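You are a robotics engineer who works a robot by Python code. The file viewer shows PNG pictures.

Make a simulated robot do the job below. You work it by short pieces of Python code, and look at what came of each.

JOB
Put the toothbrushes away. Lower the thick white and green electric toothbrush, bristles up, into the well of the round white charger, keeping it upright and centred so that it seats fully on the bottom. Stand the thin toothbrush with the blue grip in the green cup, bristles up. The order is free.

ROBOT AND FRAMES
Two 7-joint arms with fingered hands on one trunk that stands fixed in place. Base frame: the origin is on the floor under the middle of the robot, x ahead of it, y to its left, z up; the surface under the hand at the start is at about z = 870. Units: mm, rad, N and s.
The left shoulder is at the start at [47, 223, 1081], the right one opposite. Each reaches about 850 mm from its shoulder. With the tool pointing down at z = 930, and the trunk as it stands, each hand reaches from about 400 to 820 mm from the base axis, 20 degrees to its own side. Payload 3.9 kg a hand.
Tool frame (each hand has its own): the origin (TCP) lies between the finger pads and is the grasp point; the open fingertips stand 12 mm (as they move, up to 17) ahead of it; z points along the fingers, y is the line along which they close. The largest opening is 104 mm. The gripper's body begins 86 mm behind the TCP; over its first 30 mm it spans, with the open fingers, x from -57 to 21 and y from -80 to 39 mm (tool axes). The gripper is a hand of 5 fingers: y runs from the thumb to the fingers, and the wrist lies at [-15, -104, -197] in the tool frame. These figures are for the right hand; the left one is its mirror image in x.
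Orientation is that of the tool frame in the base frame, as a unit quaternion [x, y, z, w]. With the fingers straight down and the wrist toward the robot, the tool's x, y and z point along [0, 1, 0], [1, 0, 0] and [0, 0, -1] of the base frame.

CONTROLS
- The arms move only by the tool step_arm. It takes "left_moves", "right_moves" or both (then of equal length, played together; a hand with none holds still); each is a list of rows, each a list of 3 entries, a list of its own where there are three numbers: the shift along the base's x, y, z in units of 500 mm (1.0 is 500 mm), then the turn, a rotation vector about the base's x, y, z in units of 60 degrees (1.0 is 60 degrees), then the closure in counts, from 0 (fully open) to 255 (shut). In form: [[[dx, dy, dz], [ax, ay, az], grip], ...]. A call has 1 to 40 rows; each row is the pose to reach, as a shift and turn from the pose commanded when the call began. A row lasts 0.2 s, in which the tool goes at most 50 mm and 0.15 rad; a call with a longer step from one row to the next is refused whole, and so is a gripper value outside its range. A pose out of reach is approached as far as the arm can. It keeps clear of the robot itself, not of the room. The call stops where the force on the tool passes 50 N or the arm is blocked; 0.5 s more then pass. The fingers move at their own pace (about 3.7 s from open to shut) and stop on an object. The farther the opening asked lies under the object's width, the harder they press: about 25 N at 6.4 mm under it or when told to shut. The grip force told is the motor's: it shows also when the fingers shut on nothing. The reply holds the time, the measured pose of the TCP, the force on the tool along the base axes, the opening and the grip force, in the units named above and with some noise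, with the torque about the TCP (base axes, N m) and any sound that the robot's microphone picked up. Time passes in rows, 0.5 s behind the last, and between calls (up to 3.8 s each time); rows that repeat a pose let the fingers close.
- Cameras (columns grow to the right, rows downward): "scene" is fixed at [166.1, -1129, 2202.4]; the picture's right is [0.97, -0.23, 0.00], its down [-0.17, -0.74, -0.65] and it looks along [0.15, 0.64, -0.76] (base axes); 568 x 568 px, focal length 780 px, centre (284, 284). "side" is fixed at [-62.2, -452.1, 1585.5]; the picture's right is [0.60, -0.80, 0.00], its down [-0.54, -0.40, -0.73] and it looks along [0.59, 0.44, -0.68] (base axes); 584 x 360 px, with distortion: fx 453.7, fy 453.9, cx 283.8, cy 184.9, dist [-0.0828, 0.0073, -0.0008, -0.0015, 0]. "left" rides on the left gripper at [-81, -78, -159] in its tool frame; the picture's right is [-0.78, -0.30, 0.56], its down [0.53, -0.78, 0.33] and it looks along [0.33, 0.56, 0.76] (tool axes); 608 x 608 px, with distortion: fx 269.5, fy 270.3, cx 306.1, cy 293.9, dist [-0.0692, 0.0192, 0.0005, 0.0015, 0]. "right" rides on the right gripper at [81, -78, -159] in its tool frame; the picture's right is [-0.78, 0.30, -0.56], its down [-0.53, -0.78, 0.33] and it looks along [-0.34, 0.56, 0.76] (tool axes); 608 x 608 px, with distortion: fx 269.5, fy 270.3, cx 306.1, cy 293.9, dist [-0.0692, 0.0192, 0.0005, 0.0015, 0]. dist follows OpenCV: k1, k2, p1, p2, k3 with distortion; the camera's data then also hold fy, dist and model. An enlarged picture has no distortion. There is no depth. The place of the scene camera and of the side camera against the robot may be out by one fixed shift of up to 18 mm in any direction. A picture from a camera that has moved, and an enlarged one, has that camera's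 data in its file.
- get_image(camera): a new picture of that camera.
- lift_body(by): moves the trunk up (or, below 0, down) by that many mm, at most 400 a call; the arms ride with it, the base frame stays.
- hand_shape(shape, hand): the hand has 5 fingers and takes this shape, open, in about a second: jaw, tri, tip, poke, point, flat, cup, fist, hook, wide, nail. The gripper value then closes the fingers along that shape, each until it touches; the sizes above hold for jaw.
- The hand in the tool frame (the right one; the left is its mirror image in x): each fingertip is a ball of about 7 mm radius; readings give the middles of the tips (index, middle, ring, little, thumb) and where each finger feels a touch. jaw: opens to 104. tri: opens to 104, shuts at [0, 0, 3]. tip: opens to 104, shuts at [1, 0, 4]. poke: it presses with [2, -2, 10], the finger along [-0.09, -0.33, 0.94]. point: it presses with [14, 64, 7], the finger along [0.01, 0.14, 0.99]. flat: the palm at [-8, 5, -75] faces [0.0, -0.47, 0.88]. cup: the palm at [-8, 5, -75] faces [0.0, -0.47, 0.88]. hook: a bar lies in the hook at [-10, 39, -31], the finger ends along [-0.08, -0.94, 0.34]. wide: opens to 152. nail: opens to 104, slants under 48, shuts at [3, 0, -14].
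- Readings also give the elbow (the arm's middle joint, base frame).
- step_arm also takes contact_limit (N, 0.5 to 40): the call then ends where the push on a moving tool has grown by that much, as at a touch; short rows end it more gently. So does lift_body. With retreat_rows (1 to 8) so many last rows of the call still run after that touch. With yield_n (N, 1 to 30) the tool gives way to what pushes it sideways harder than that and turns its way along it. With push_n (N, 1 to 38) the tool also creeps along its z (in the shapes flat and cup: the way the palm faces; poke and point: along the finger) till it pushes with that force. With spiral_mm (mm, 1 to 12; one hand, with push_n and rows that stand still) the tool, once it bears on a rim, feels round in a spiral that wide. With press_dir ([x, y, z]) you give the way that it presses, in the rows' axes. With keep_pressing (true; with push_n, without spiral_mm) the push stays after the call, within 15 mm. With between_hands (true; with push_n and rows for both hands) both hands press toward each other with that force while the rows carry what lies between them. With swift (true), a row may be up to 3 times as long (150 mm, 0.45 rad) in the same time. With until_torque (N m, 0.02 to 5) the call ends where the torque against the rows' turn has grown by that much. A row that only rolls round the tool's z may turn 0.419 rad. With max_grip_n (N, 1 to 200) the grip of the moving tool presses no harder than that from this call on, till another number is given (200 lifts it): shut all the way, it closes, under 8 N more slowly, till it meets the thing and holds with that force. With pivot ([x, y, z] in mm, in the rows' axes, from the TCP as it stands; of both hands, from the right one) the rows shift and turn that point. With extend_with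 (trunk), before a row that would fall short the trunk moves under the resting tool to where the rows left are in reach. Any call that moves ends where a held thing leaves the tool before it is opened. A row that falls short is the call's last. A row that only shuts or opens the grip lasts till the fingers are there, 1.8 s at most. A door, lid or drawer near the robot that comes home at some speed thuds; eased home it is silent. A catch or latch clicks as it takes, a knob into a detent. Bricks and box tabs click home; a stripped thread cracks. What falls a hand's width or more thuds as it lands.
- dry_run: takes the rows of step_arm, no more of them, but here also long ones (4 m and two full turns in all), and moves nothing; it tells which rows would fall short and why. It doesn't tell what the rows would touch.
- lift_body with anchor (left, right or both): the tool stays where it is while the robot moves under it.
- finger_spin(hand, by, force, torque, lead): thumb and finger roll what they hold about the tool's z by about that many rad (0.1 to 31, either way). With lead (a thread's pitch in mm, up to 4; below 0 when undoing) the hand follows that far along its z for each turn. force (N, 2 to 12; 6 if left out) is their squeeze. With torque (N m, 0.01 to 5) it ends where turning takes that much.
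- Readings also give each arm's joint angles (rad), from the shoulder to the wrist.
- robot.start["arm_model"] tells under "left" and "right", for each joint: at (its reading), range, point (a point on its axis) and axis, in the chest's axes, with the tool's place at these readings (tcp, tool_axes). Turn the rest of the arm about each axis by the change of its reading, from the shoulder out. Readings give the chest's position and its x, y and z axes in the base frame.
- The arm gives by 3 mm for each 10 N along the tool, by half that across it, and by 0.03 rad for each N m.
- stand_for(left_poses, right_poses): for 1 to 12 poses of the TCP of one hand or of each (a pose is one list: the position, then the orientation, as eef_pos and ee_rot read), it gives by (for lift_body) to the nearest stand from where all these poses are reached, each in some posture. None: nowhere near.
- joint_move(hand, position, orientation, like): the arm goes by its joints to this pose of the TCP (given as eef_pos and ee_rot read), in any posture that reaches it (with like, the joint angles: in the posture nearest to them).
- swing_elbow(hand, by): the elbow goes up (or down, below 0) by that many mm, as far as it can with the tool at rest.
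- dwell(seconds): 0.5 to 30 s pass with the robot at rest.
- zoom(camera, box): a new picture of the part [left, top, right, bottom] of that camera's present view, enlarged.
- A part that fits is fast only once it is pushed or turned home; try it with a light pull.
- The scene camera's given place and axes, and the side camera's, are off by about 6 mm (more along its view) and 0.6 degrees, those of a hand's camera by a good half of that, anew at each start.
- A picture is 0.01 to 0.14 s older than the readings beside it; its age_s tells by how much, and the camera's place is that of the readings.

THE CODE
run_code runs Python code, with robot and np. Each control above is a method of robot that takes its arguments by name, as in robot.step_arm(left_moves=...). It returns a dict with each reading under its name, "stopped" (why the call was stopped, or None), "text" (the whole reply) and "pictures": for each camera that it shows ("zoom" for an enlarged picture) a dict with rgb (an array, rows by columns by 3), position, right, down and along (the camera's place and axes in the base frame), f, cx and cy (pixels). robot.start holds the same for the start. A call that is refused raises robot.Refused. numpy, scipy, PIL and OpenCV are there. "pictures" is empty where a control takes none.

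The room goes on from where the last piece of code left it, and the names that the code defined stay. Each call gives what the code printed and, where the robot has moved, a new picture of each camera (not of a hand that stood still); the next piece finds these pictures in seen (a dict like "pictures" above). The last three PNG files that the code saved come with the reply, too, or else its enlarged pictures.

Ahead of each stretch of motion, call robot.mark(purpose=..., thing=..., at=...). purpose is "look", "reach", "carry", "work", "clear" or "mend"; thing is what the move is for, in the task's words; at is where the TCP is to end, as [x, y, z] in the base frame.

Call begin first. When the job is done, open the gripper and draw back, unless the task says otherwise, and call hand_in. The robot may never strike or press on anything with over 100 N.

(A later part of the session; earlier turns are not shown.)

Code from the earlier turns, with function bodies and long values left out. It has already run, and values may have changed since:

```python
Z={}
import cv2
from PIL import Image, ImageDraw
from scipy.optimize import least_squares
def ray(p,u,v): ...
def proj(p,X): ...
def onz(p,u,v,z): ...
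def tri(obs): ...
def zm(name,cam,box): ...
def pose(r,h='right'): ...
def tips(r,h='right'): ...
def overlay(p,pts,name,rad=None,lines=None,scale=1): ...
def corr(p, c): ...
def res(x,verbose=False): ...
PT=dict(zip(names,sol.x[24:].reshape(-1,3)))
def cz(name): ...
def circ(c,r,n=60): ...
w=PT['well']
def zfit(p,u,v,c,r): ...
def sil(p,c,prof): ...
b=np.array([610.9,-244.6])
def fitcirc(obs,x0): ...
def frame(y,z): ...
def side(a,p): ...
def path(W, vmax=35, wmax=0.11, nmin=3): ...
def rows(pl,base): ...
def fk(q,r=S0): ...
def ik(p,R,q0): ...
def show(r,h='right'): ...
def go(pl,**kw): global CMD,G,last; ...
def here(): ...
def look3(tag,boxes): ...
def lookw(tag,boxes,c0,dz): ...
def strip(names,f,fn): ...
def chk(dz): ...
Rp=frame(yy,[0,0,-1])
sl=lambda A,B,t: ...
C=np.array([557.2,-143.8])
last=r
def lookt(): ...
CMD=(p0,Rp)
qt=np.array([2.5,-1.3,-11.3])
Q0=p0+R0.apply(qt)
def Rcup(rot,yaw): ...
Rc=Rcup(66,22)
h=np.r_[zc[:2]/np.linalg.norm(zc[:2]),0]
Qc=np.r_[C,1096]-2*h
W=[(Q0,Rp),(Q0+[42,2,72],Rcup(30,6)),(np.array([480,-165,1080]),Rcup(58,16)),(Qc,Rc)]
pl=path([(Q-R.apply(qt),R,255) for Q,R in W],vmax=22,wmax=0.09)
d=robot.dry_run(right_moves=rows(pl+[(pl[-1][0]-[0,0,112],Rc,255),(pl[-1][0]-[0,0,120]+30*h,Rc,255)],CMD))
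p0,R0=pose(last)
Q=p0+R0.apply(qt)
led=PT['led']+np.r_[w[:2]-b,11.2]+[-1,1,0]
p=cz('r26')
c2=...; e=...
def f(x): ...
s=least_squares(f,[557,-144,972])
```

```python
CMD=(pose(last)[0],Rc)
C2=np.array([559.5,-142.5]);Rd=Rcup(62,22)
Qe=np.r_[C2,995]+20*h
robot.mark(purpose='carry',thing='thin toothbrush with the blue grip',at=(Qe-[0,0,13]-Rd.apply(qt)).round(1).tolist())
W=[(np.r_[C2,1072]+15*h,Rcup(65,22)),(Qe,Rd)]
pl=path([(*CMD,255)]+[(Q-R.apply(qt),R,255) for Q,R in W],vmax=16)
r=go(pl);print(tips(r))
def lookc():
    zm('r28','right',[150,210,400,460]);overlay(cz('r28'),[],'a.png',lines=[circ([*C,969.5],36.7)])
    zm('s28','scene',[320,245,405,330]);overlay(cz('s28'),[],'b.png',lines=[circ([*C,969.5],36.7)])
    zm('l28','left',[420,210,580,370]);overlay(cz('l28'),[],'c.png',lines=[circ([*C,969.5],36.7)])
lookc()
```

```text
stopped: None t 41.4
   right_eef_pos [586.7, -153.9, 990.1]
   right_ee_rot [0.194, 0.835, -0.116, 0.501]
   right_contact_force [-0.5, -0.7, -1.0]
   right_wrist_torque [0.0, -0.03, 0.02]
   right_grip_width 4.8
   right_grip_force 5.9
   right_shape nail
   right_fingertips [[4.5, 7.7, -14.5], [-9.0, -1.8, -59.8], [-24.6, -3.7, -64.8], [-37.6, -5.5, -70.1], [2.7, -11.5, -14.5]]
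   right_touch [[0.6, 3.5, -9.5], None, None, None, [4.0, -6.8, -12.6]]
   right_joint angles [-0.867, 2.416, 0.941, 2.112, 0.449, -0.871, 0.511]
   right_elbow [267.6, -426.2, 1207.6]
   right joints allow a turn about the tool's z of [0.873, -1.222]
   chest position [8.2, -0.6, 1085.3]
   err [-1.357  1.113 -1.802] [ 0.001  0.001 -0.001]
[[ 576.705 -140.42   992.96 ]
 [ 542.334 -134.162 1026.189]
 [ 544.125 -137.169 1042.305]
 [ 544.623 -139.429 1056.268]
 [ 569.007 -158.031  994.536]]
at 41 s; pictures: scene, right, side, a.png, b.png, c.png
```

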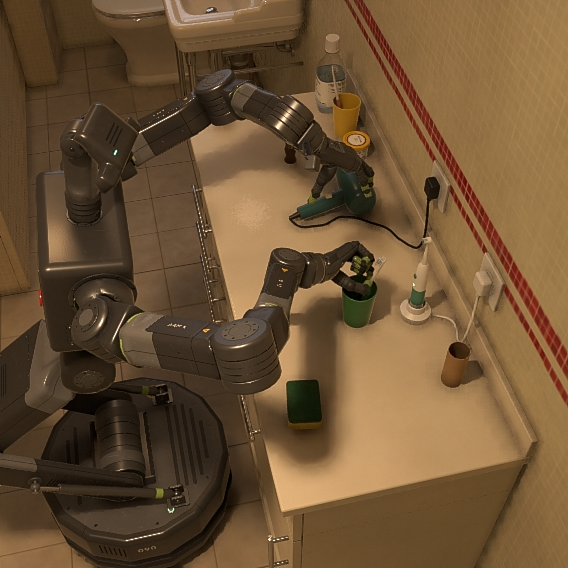

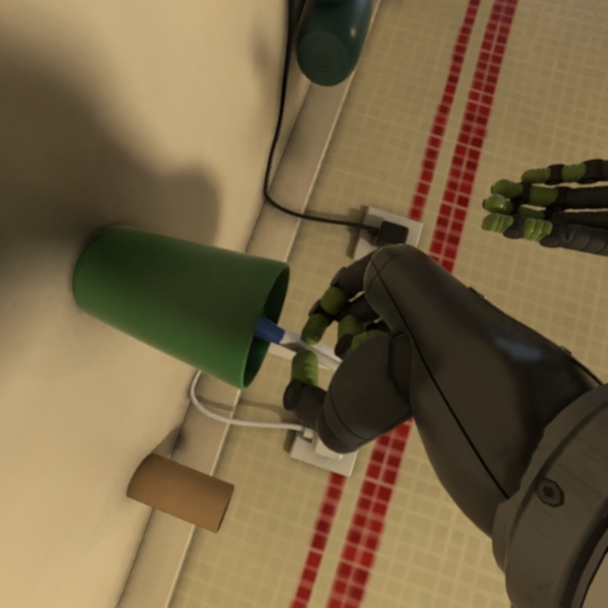

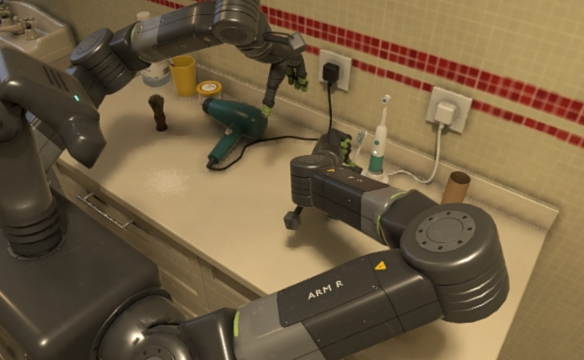

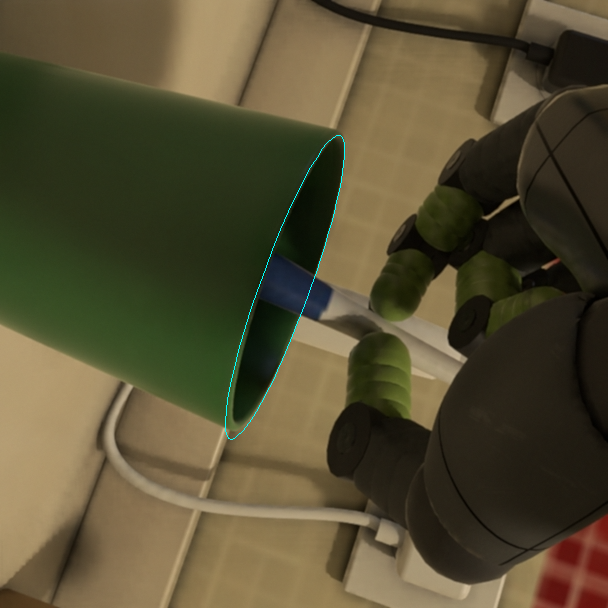

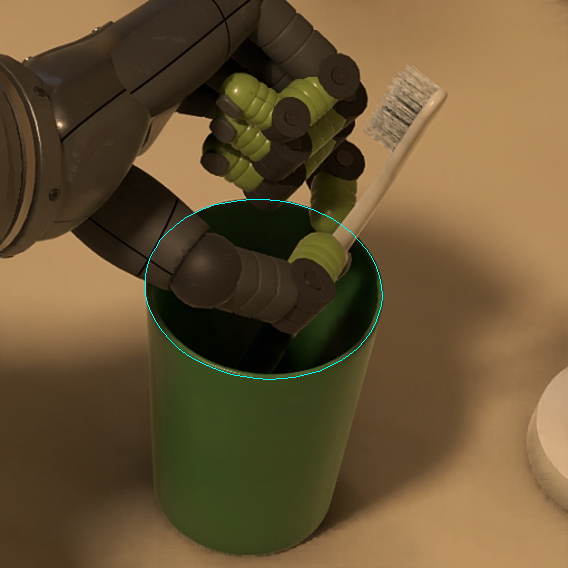

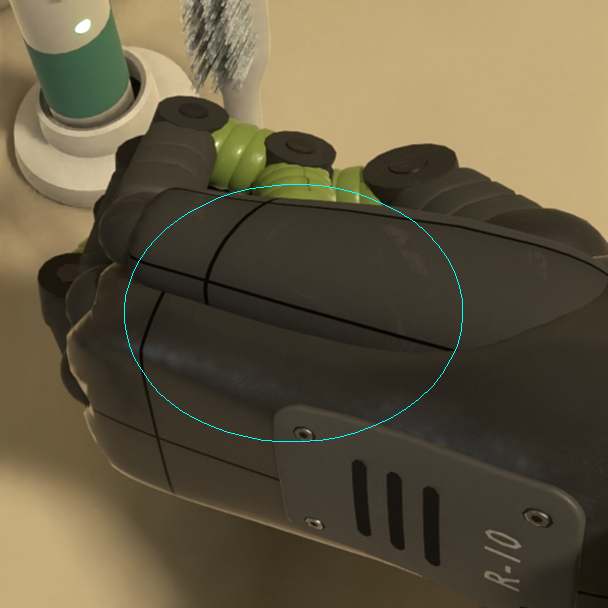

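```python
p0=pose(last)[0];CMD=(p0,Rd)
r=go([(p0-[0,0,d],Rd,255) for d in (3,6,8,9.5,11,12,13,14)],contact_limit=1.5)
print(tips(r));lookc()
```

```text
stopped: stopped in row 8 (right hand): the force on the tool changed by as much as was asked; the commanded pose now lies on the row's line, as far along as the tool got t 43.7
   right_eef_pos [586.5, -154.3, 978.3]
   right_ee_rot [0.194, 0.836, -0.117, 0.5]
   right_contact_force [-0.2, 0.1, 0.5]
   right_wrist_torque [-0.01, 0.03, -0.01]
   right_grip_width 4.8
   right_grip_force 6.4
   right_shape nail
   right_fingertips [[4.5, 7.7, -14.5], [-9.0, -1.8, -59.8], [-24.6, -3.7, -64.8], [-37.6, -5.5, -70.1], [2.4, -12.1, -15.2]]
   right_touch [[0.2, 1.8, -9.3], None, None, None, [2.3, -6.1, -12.1]]
   right_joint angles [-0.901, 2.416, 0.937, 2.115, 0.405, -0.881, 0.536]
   right_elbow [271.4, -424.5, 1203.4]
   right joints allow a turn about the tool's z of [0.873, -1.222]
   chest position [8.3, -0.7, 1085.3]
   stopped in row 8 (right hand) the force on the tool changed by as much as was asked; the commanded pose now lies on the row's line, as far along as the tool got
   err [-0.2 -0.4  2.2] [ 0.     0.004 -0.002]
[[ 576.525 -140.809  981.177]
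 [ 542.262 -134.487 1014.503]
 [ 544.099 -137.478 1030.617]
 [ 544.638 -139.724 1044.581]
 [ 568.126 -158.74   983.39 ]]
at 44 s; pictures: scene, right, side, a.png, b.png, c.png
```

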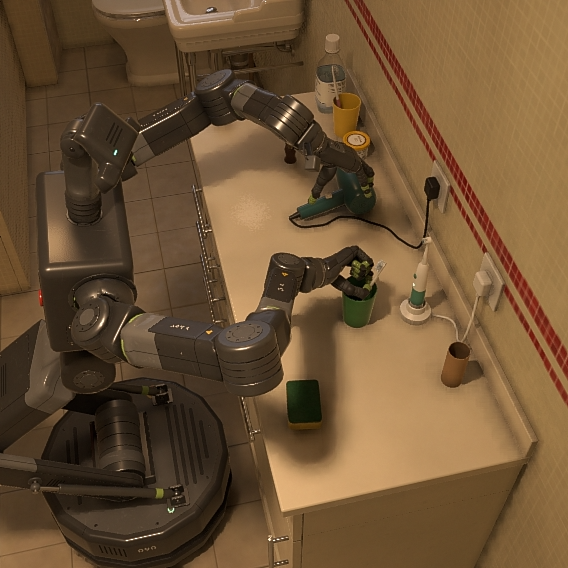

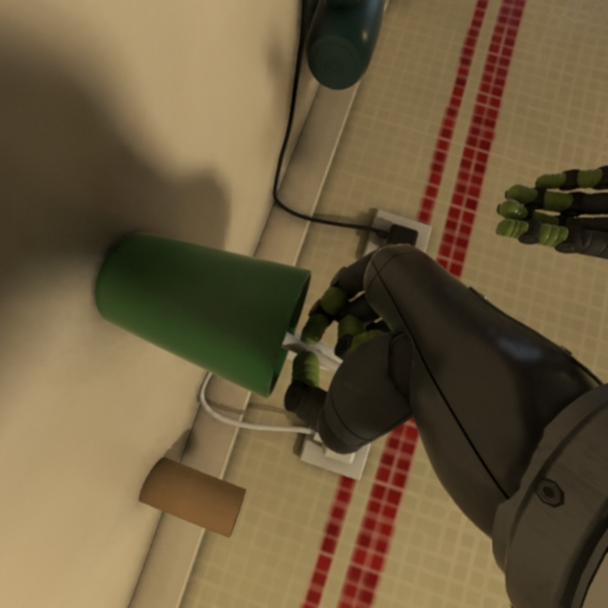

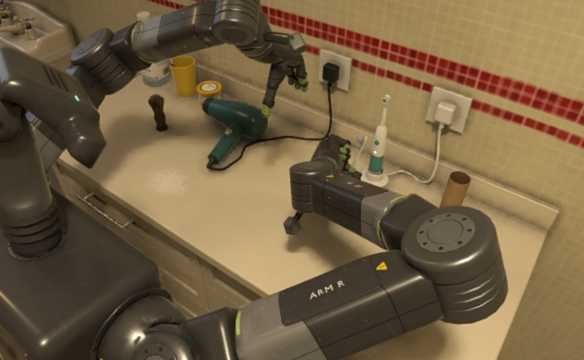

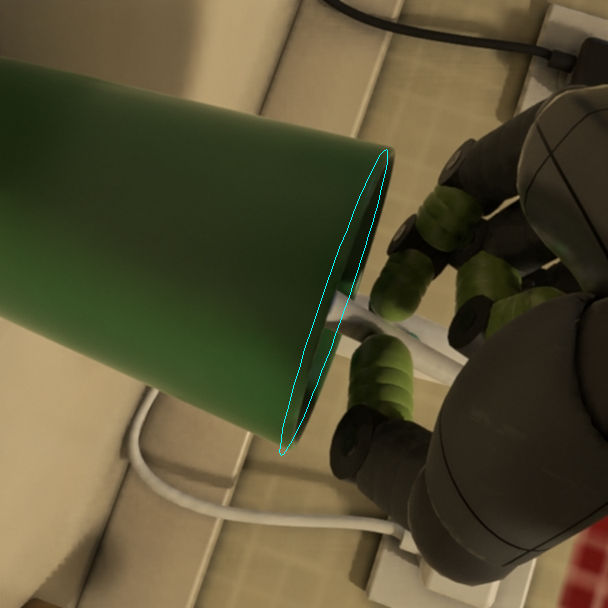

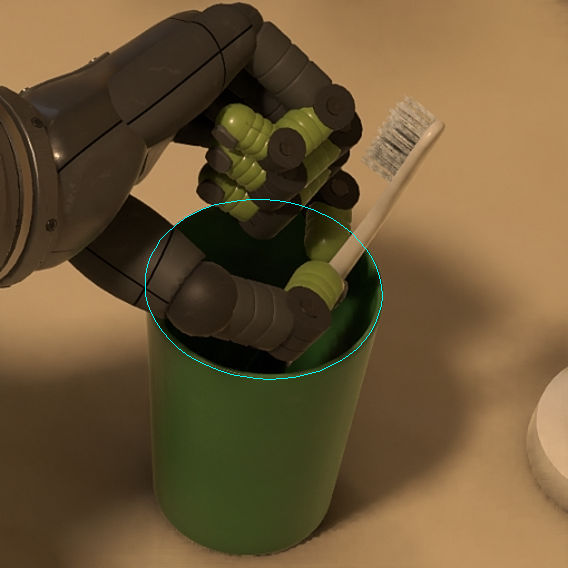

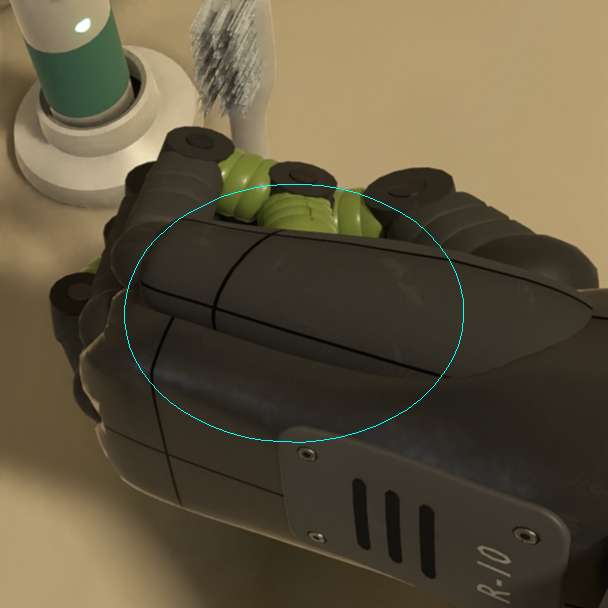

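```python
p0,R0=CMD;z0=R0.apply([0,0,1])
Pend=np.array([475,-165,1075.])
pl=path([(p0,R0,200),(p0-28*z0+[0,0,10],R0,200),(Pend,Rcup(50,28),110)],vmax=22)
d=robot.dry_run(right_moves=rows(pl,CMD));print(d['text'])
if 'every row is in reach' in d['text']:
    robot.mark(purpose='clear',thing='thin toothbrush with the blue grip',at=Pend.tolist())
    r=go([(p0,R0,200)])
    if not r['stopped'] and r['right_grip_width']>18 and not r.get('right_touch'):
        r=go(pl)
    zm('s29','scene',[325,225,455,355]);overlay(cz('s29'),[],'a.png',lines=[circ([*C,969.5],36.7),circ(w,20.5)])
    zm('l29','left',[410,150,608,348]);overlay(cz('l29'),[],'b.png')
    zm('r29','right',[0,130,330,460]);overlay(cz('r29'),[],'c.png')
```

```text
every row is in reach
right fingertips at the last pose, as now bent (base frame): [[465.0, -154.0, 1082.0], [437.0, -154.0, 1120.0], [441.0, -158.0, 1137.0], [444.0, -161.0, 1149.0], [458.0, -173.0, 1084.0]]
stopped: None t 45.1
   right_eef_pos [586.6, -154.4, 978.6]
   right_ee_rot [0.194, 0.836, -0.117, 0.5]
   right_contact_force [0.2, 0.1, 0.6]
   right_mean force [-0.06, 0.22, 0.16]
   right_wrist_torque [0.0, -0.02, -0.03]
   right_grip_width 22.1
   right_grip_force 0.0
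   right_shape nail
   right_fingertips [[3.0, 19.2, -14.3], [-8.8, -3.5, -48.4], [-25.4, -7.4, -57.2], [-35.7, -8.3, -62.2], [1.6, -19.2, -14.4]]
   right_joint angles [-0.901, 2.416, 0.937, 2.115, 0.405, -0.883, 0.536]
   right_elbow [269.8, -428.2, 1202.9]
   right joints allow a turn about the tool's z of [0.873, -1.222]
   chest position [8.3, -0.7, 1085.3]
   err [ 0.1 -0.1  0.3] [0. 0. 0.]
stopped: None t 47.4
   right_eef_pos [475.3, -166.6, 1075.0]
   right_ee_rot [0.159, 0.892, -0.072, 0.416]
   right_contact_force [0.0, -1.0, 0.3]
   right_wrist_torque [-0.03, 0.01, -0.05]
   right_grip_width 58.6
   right_grip_force 0.2
   right_shape nail
   right_fingertips [[0.3, 36.5, -5.8], [-9.2, -4.1, -46.6], [-25.4, -7.4, -56.4], [-35.7, -8.3, -62.2], [0.3, -37.3, -6.6]]
   right_joint angles [-0.401, 2.196, 0.92, 2.318, 1.203, -0.752, 0.099]
   right_elbow [159.3, -476.3, 1252.1]
   right joints allow a turn about the tool's z of [0.698, -1.571]
   chest position [10.0, -1.6, 1085.6]
   err [ 0.3 -1.6  0. ] [ 0.004 -0.001 -0.001]
at 47 s; pictures: scene, right, side, a.png, b.png, c.png
```

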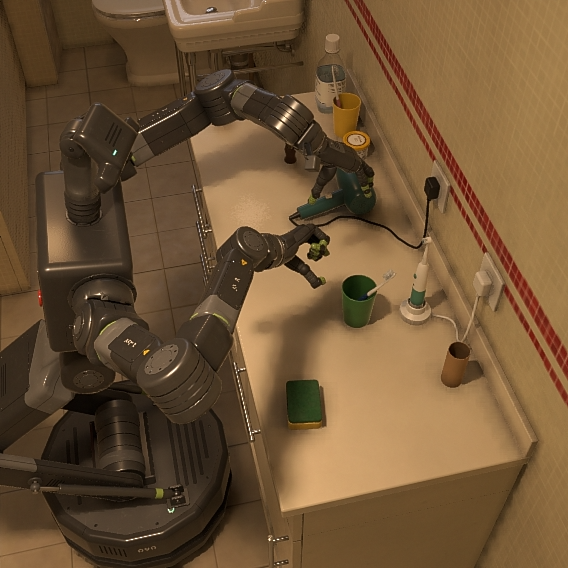

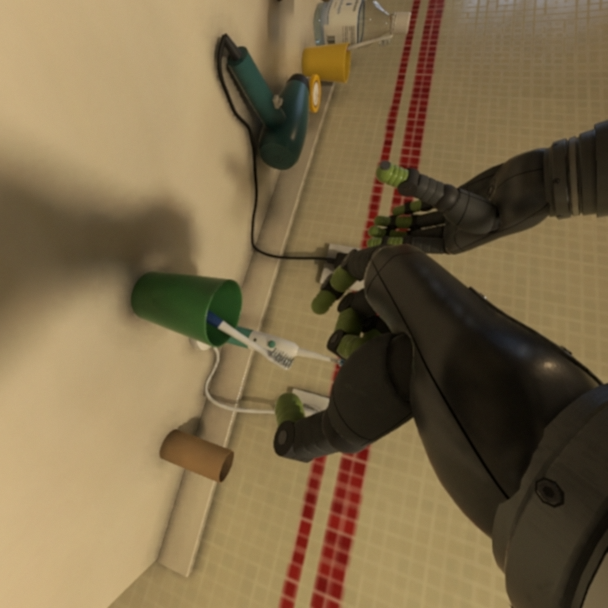

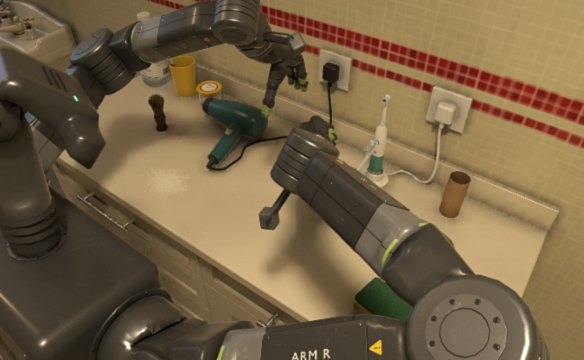

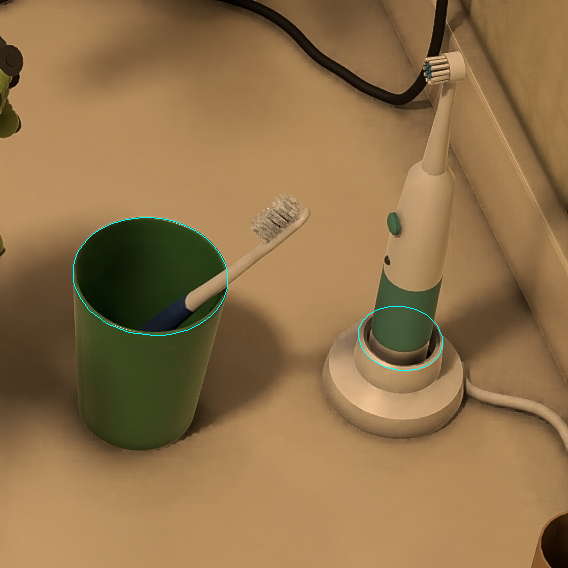

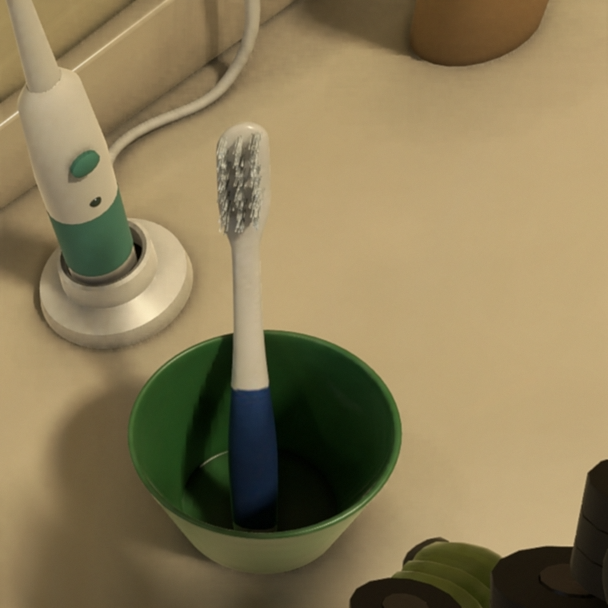

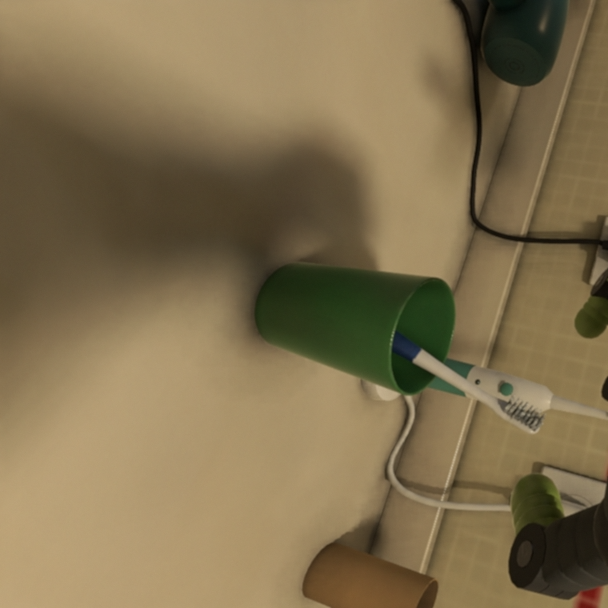

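```python
old={k:Z[k] for k in ('d19','l19','s20','d20','l20')}
chk(11.2)
for k,(y0,y1,x0,x1) in (('s20',(70,420,200,340)),('l20',(170,600,90,300)),('l19',(100,470,60,490))):
    A=cv2.cvtColor(old[k]['rgb'],cv2.COLOR_RGB2GRAY).astype(np.float32)[y0:y1,x0:x1];B=cv2.cvtColor(Z[k]['rgb'],cv2.COLOR_RGB2GRAY).astype(np.float32)[y0:y1,x0:x1]
    m=cv2.matchTemplate(B,A[15:-15,15:-15],cv2.TM_CCOEFF_NORMED);print(k,np.array(np.unravel_index(m.argmax(),m.shape))-15,m.max())
hp=tri([(cz('s29'),308,211),(cz('l29'),247,125),(cz('r29'),538,428)]);jn=tri([(cz('s29'),189,304),(cz('l29'),250,388),(cz('r29'),417,356)]);v=hp[0]-jn[0];v/=np.linalg.norm(v)
print(hp,jn,'lean',np.degrees(np.arccos(v[2])),'tail',hp[0]-190*v)
for i in range(4):
    r=robot.dwell(seconds=0.7);im=robot.zoom(camera='left',box=[425,208,470,253])['pictures']['zoom']['rgb'];print(r['t'],im[55:68,222:236].mean((0,1)),[k for k in r if 'sound' in k])
```

```text
s20 [0 0] 0.99934405
l20 [-2  2] 0.99369425
l19 [-1  3] 0.9601362
(array([ 614.958, -179.67 , 1039.84 ]), array([1.081, 1.97 , 1.848])) (array([ 574.484, -154.013,  957.742]), array([1.351, 0.185, 1.253])) lean 30.27203780913759 tail [ 534.062 -128.389  875.748]
48.1 [48.824 54.467 37.247] []
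48.8 [42.989 47.852 32.61 ] []
49.5 [42.247 47.049 31.885] []
50.2 [45.187 50.681 34.462] []
at 50 s; pictures: scene, side, a.png, b.png
```

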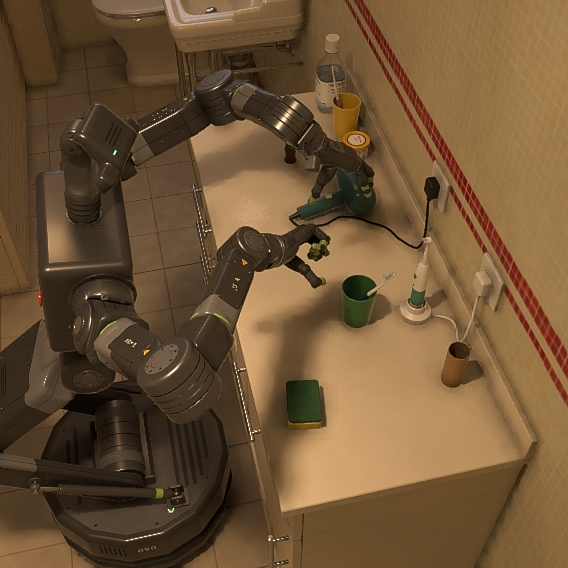

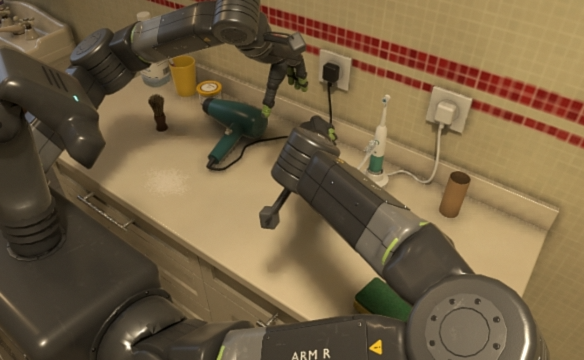

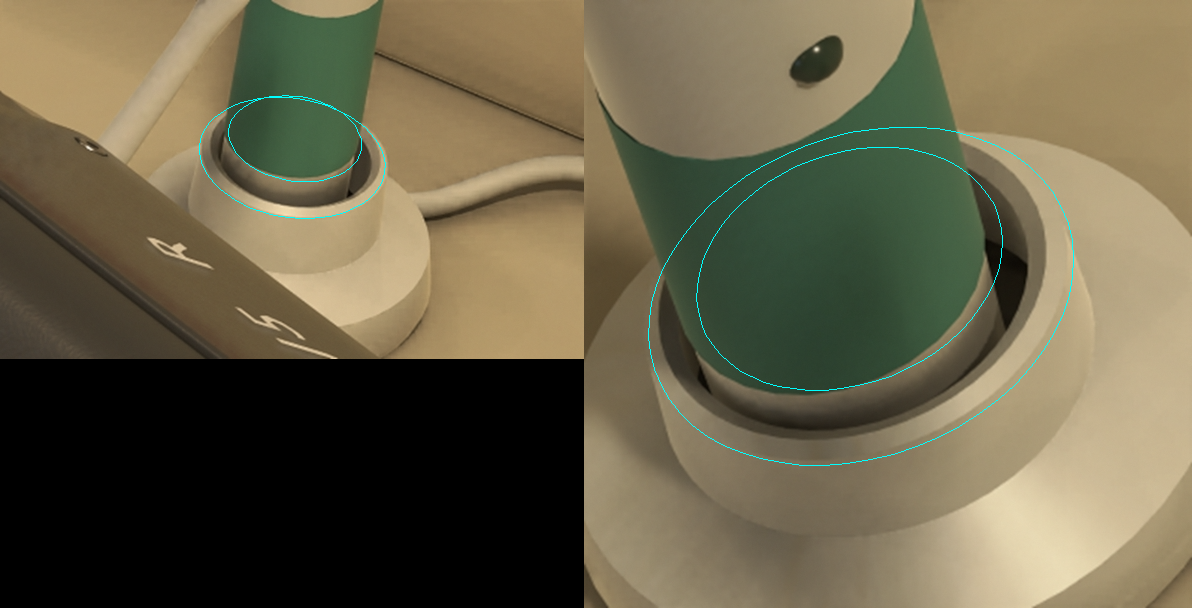

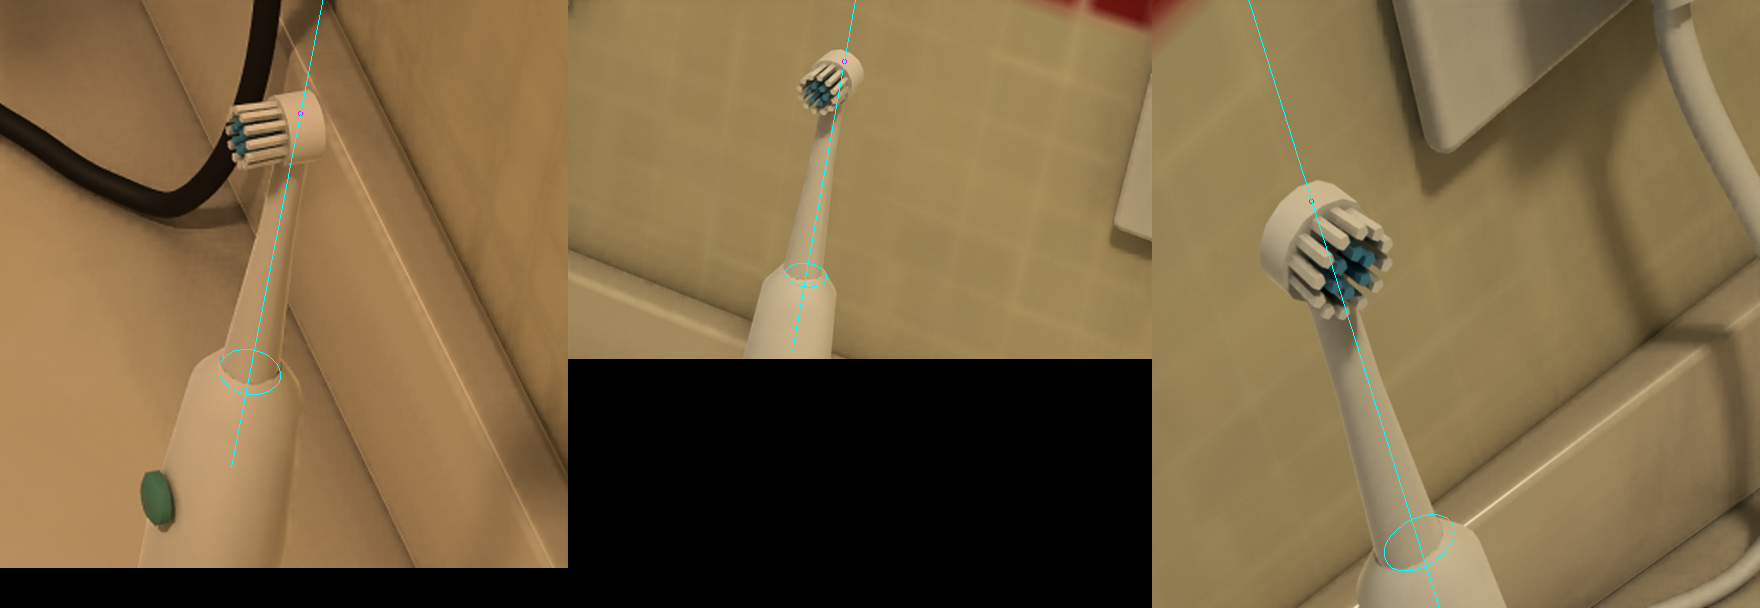

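```python
def sub(A,B,box):
    y0,y1,x0,x1=box
    A=cv2.GaussianBlur(cv2.cvtColor(A,cv2.COLOR_RGB2GRAY).astype(np.float32),(0,0),1.2)[y0:y1,x0:x1];B=cv2.GaussianBlur(cv2.cvtColor(B,cv2.COLOR_RGB2GRAY).astype(np.float32),(0,0),1.2)[y0:y1,x0:x1]
    cc,Mx=cv2.findTransformECC(A,B,np.eye(2,3,dtype=np.float32),cv2.MOTION_TRANSLATION,(3,200,1e-7),None,1);return Mx[:,2],round(cc,4)
for k,box in (('s20',(85,175,220,335)),('s20',(460,540,130,190)),('d20',(40,125,220,305)),('d19',(20,150,335,400)),('d19',(200,340,330,450))):
    print(k,box,sub(old[k]['rgb'],Z[k]['rgb'],box),'mm/px',np.dot(w-Z[k]['position'],Z[k]['along'])/Z[k]['f'])
for s_ in (0.5,0.9,1.3,2.3):
    r=robot.dwell(seconds=s_);im=robot.zoom(camera='left',box=[425,208,470,253])['pictures']['zoom']['rgb'];print(r['t'],im[55:68,222:236].mean((0,1)))
zm('s30','scene',[400,288,438,326]);zm('s31','scene',[440,235,535,330]);zm('l31','left',[395,0,510,115])
Image.fromarray(np.hstack([Z['s4']['rgb'],Z['s31']['rgb']])).save('a.png')
strip(['s8','s30'],'b.png',lambda p,f:overlay(p,[],f,lines=[circ([*w[:2],911.2],14.6),circ(w,20.5)]))
Image.fromarray(np.hstack([Z['l1']['rgb'],Z['l29']['rgb']])).save('c.png')
```

```text
s20 (85, 175, 220, 335) (array([ 0.009, -0.01 ], dtype=float32), 0.9999) mm/px 0.20802010231311152
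s20 (460, 540, 130, 190) (array([-0.021, -0.013], dtype=float32), 0.9999) mm/px 0.20802010231311152
d20 (40, 125, 220, 305) (array([0.   , 0.003], dtype=float32), 0.9993) mm/px 0.3220786380668504
d19 (20, 150, 335, 400) (array([0.014, 0.013], dtype=float32), 0.9997) mm/px 0.222677666560591
d19 (200, 340, 330, 450) (array([ 0.734, -0.638], dtype=float32), 0.9606) mm/px 0.222677666560591
50.7 [46.681 51.945 35.401]
51.6 [43.286 48.363 32.786]
52.9 [46.104 51.258 35.077]
55.2 [49.555 55.099 37.896]
at 55 s; pictures: scene, side, a.png, b.png, c.png
```

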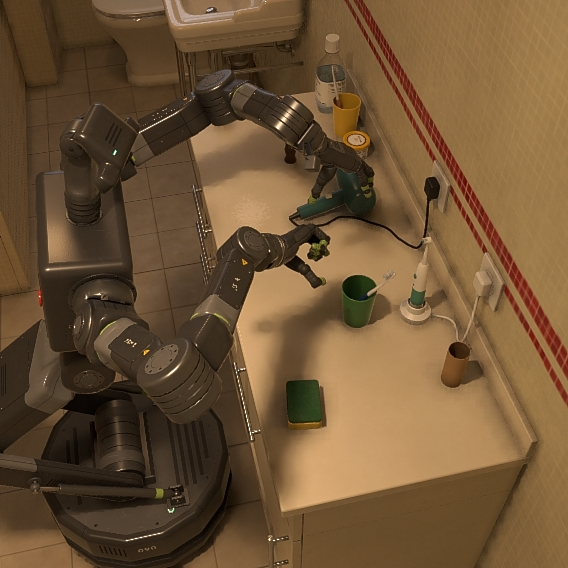

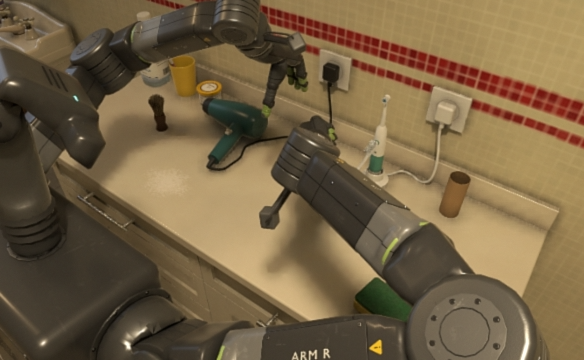

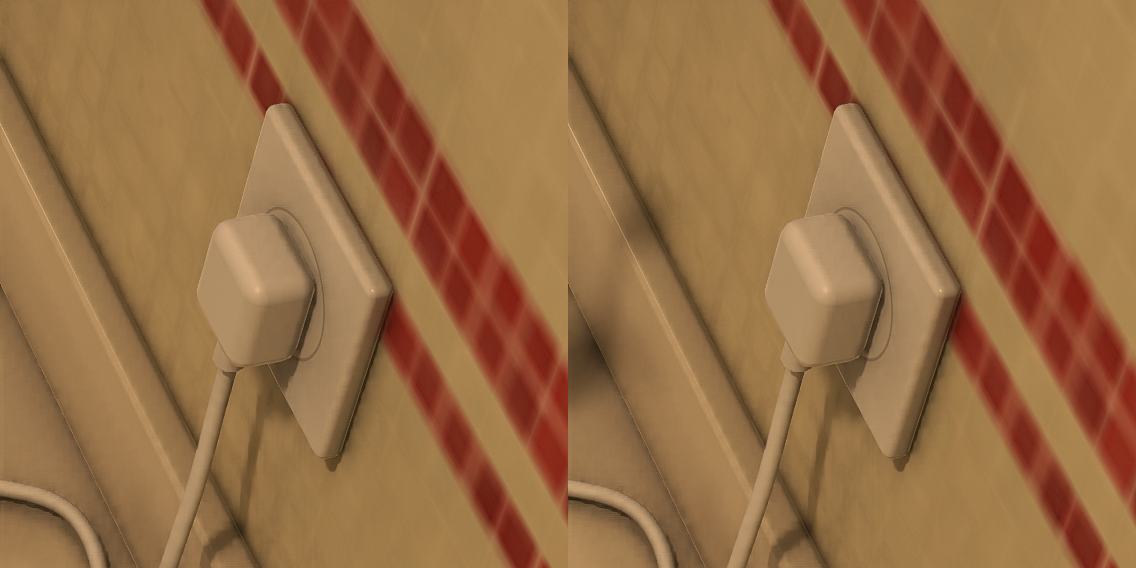

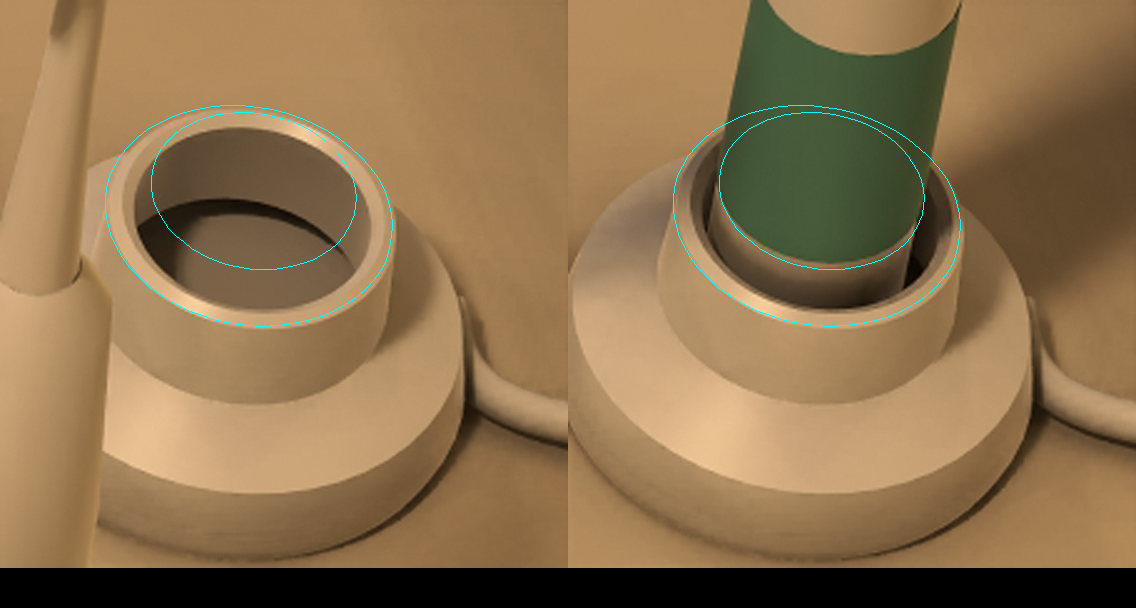

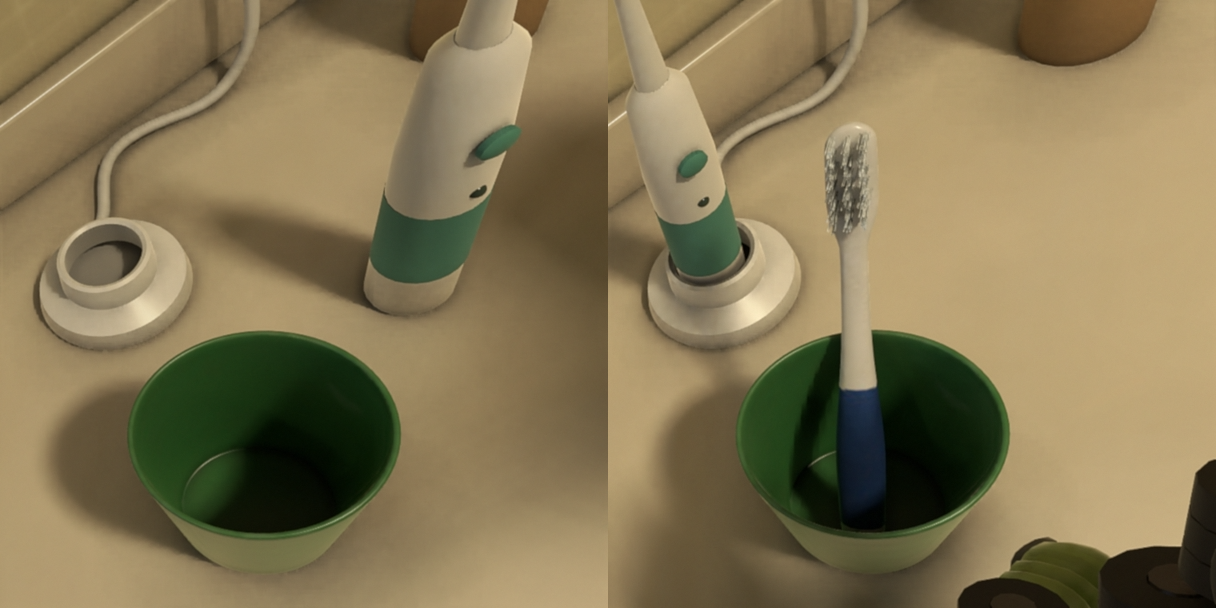

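Request:
hand_in()

```text
Handed in.
```

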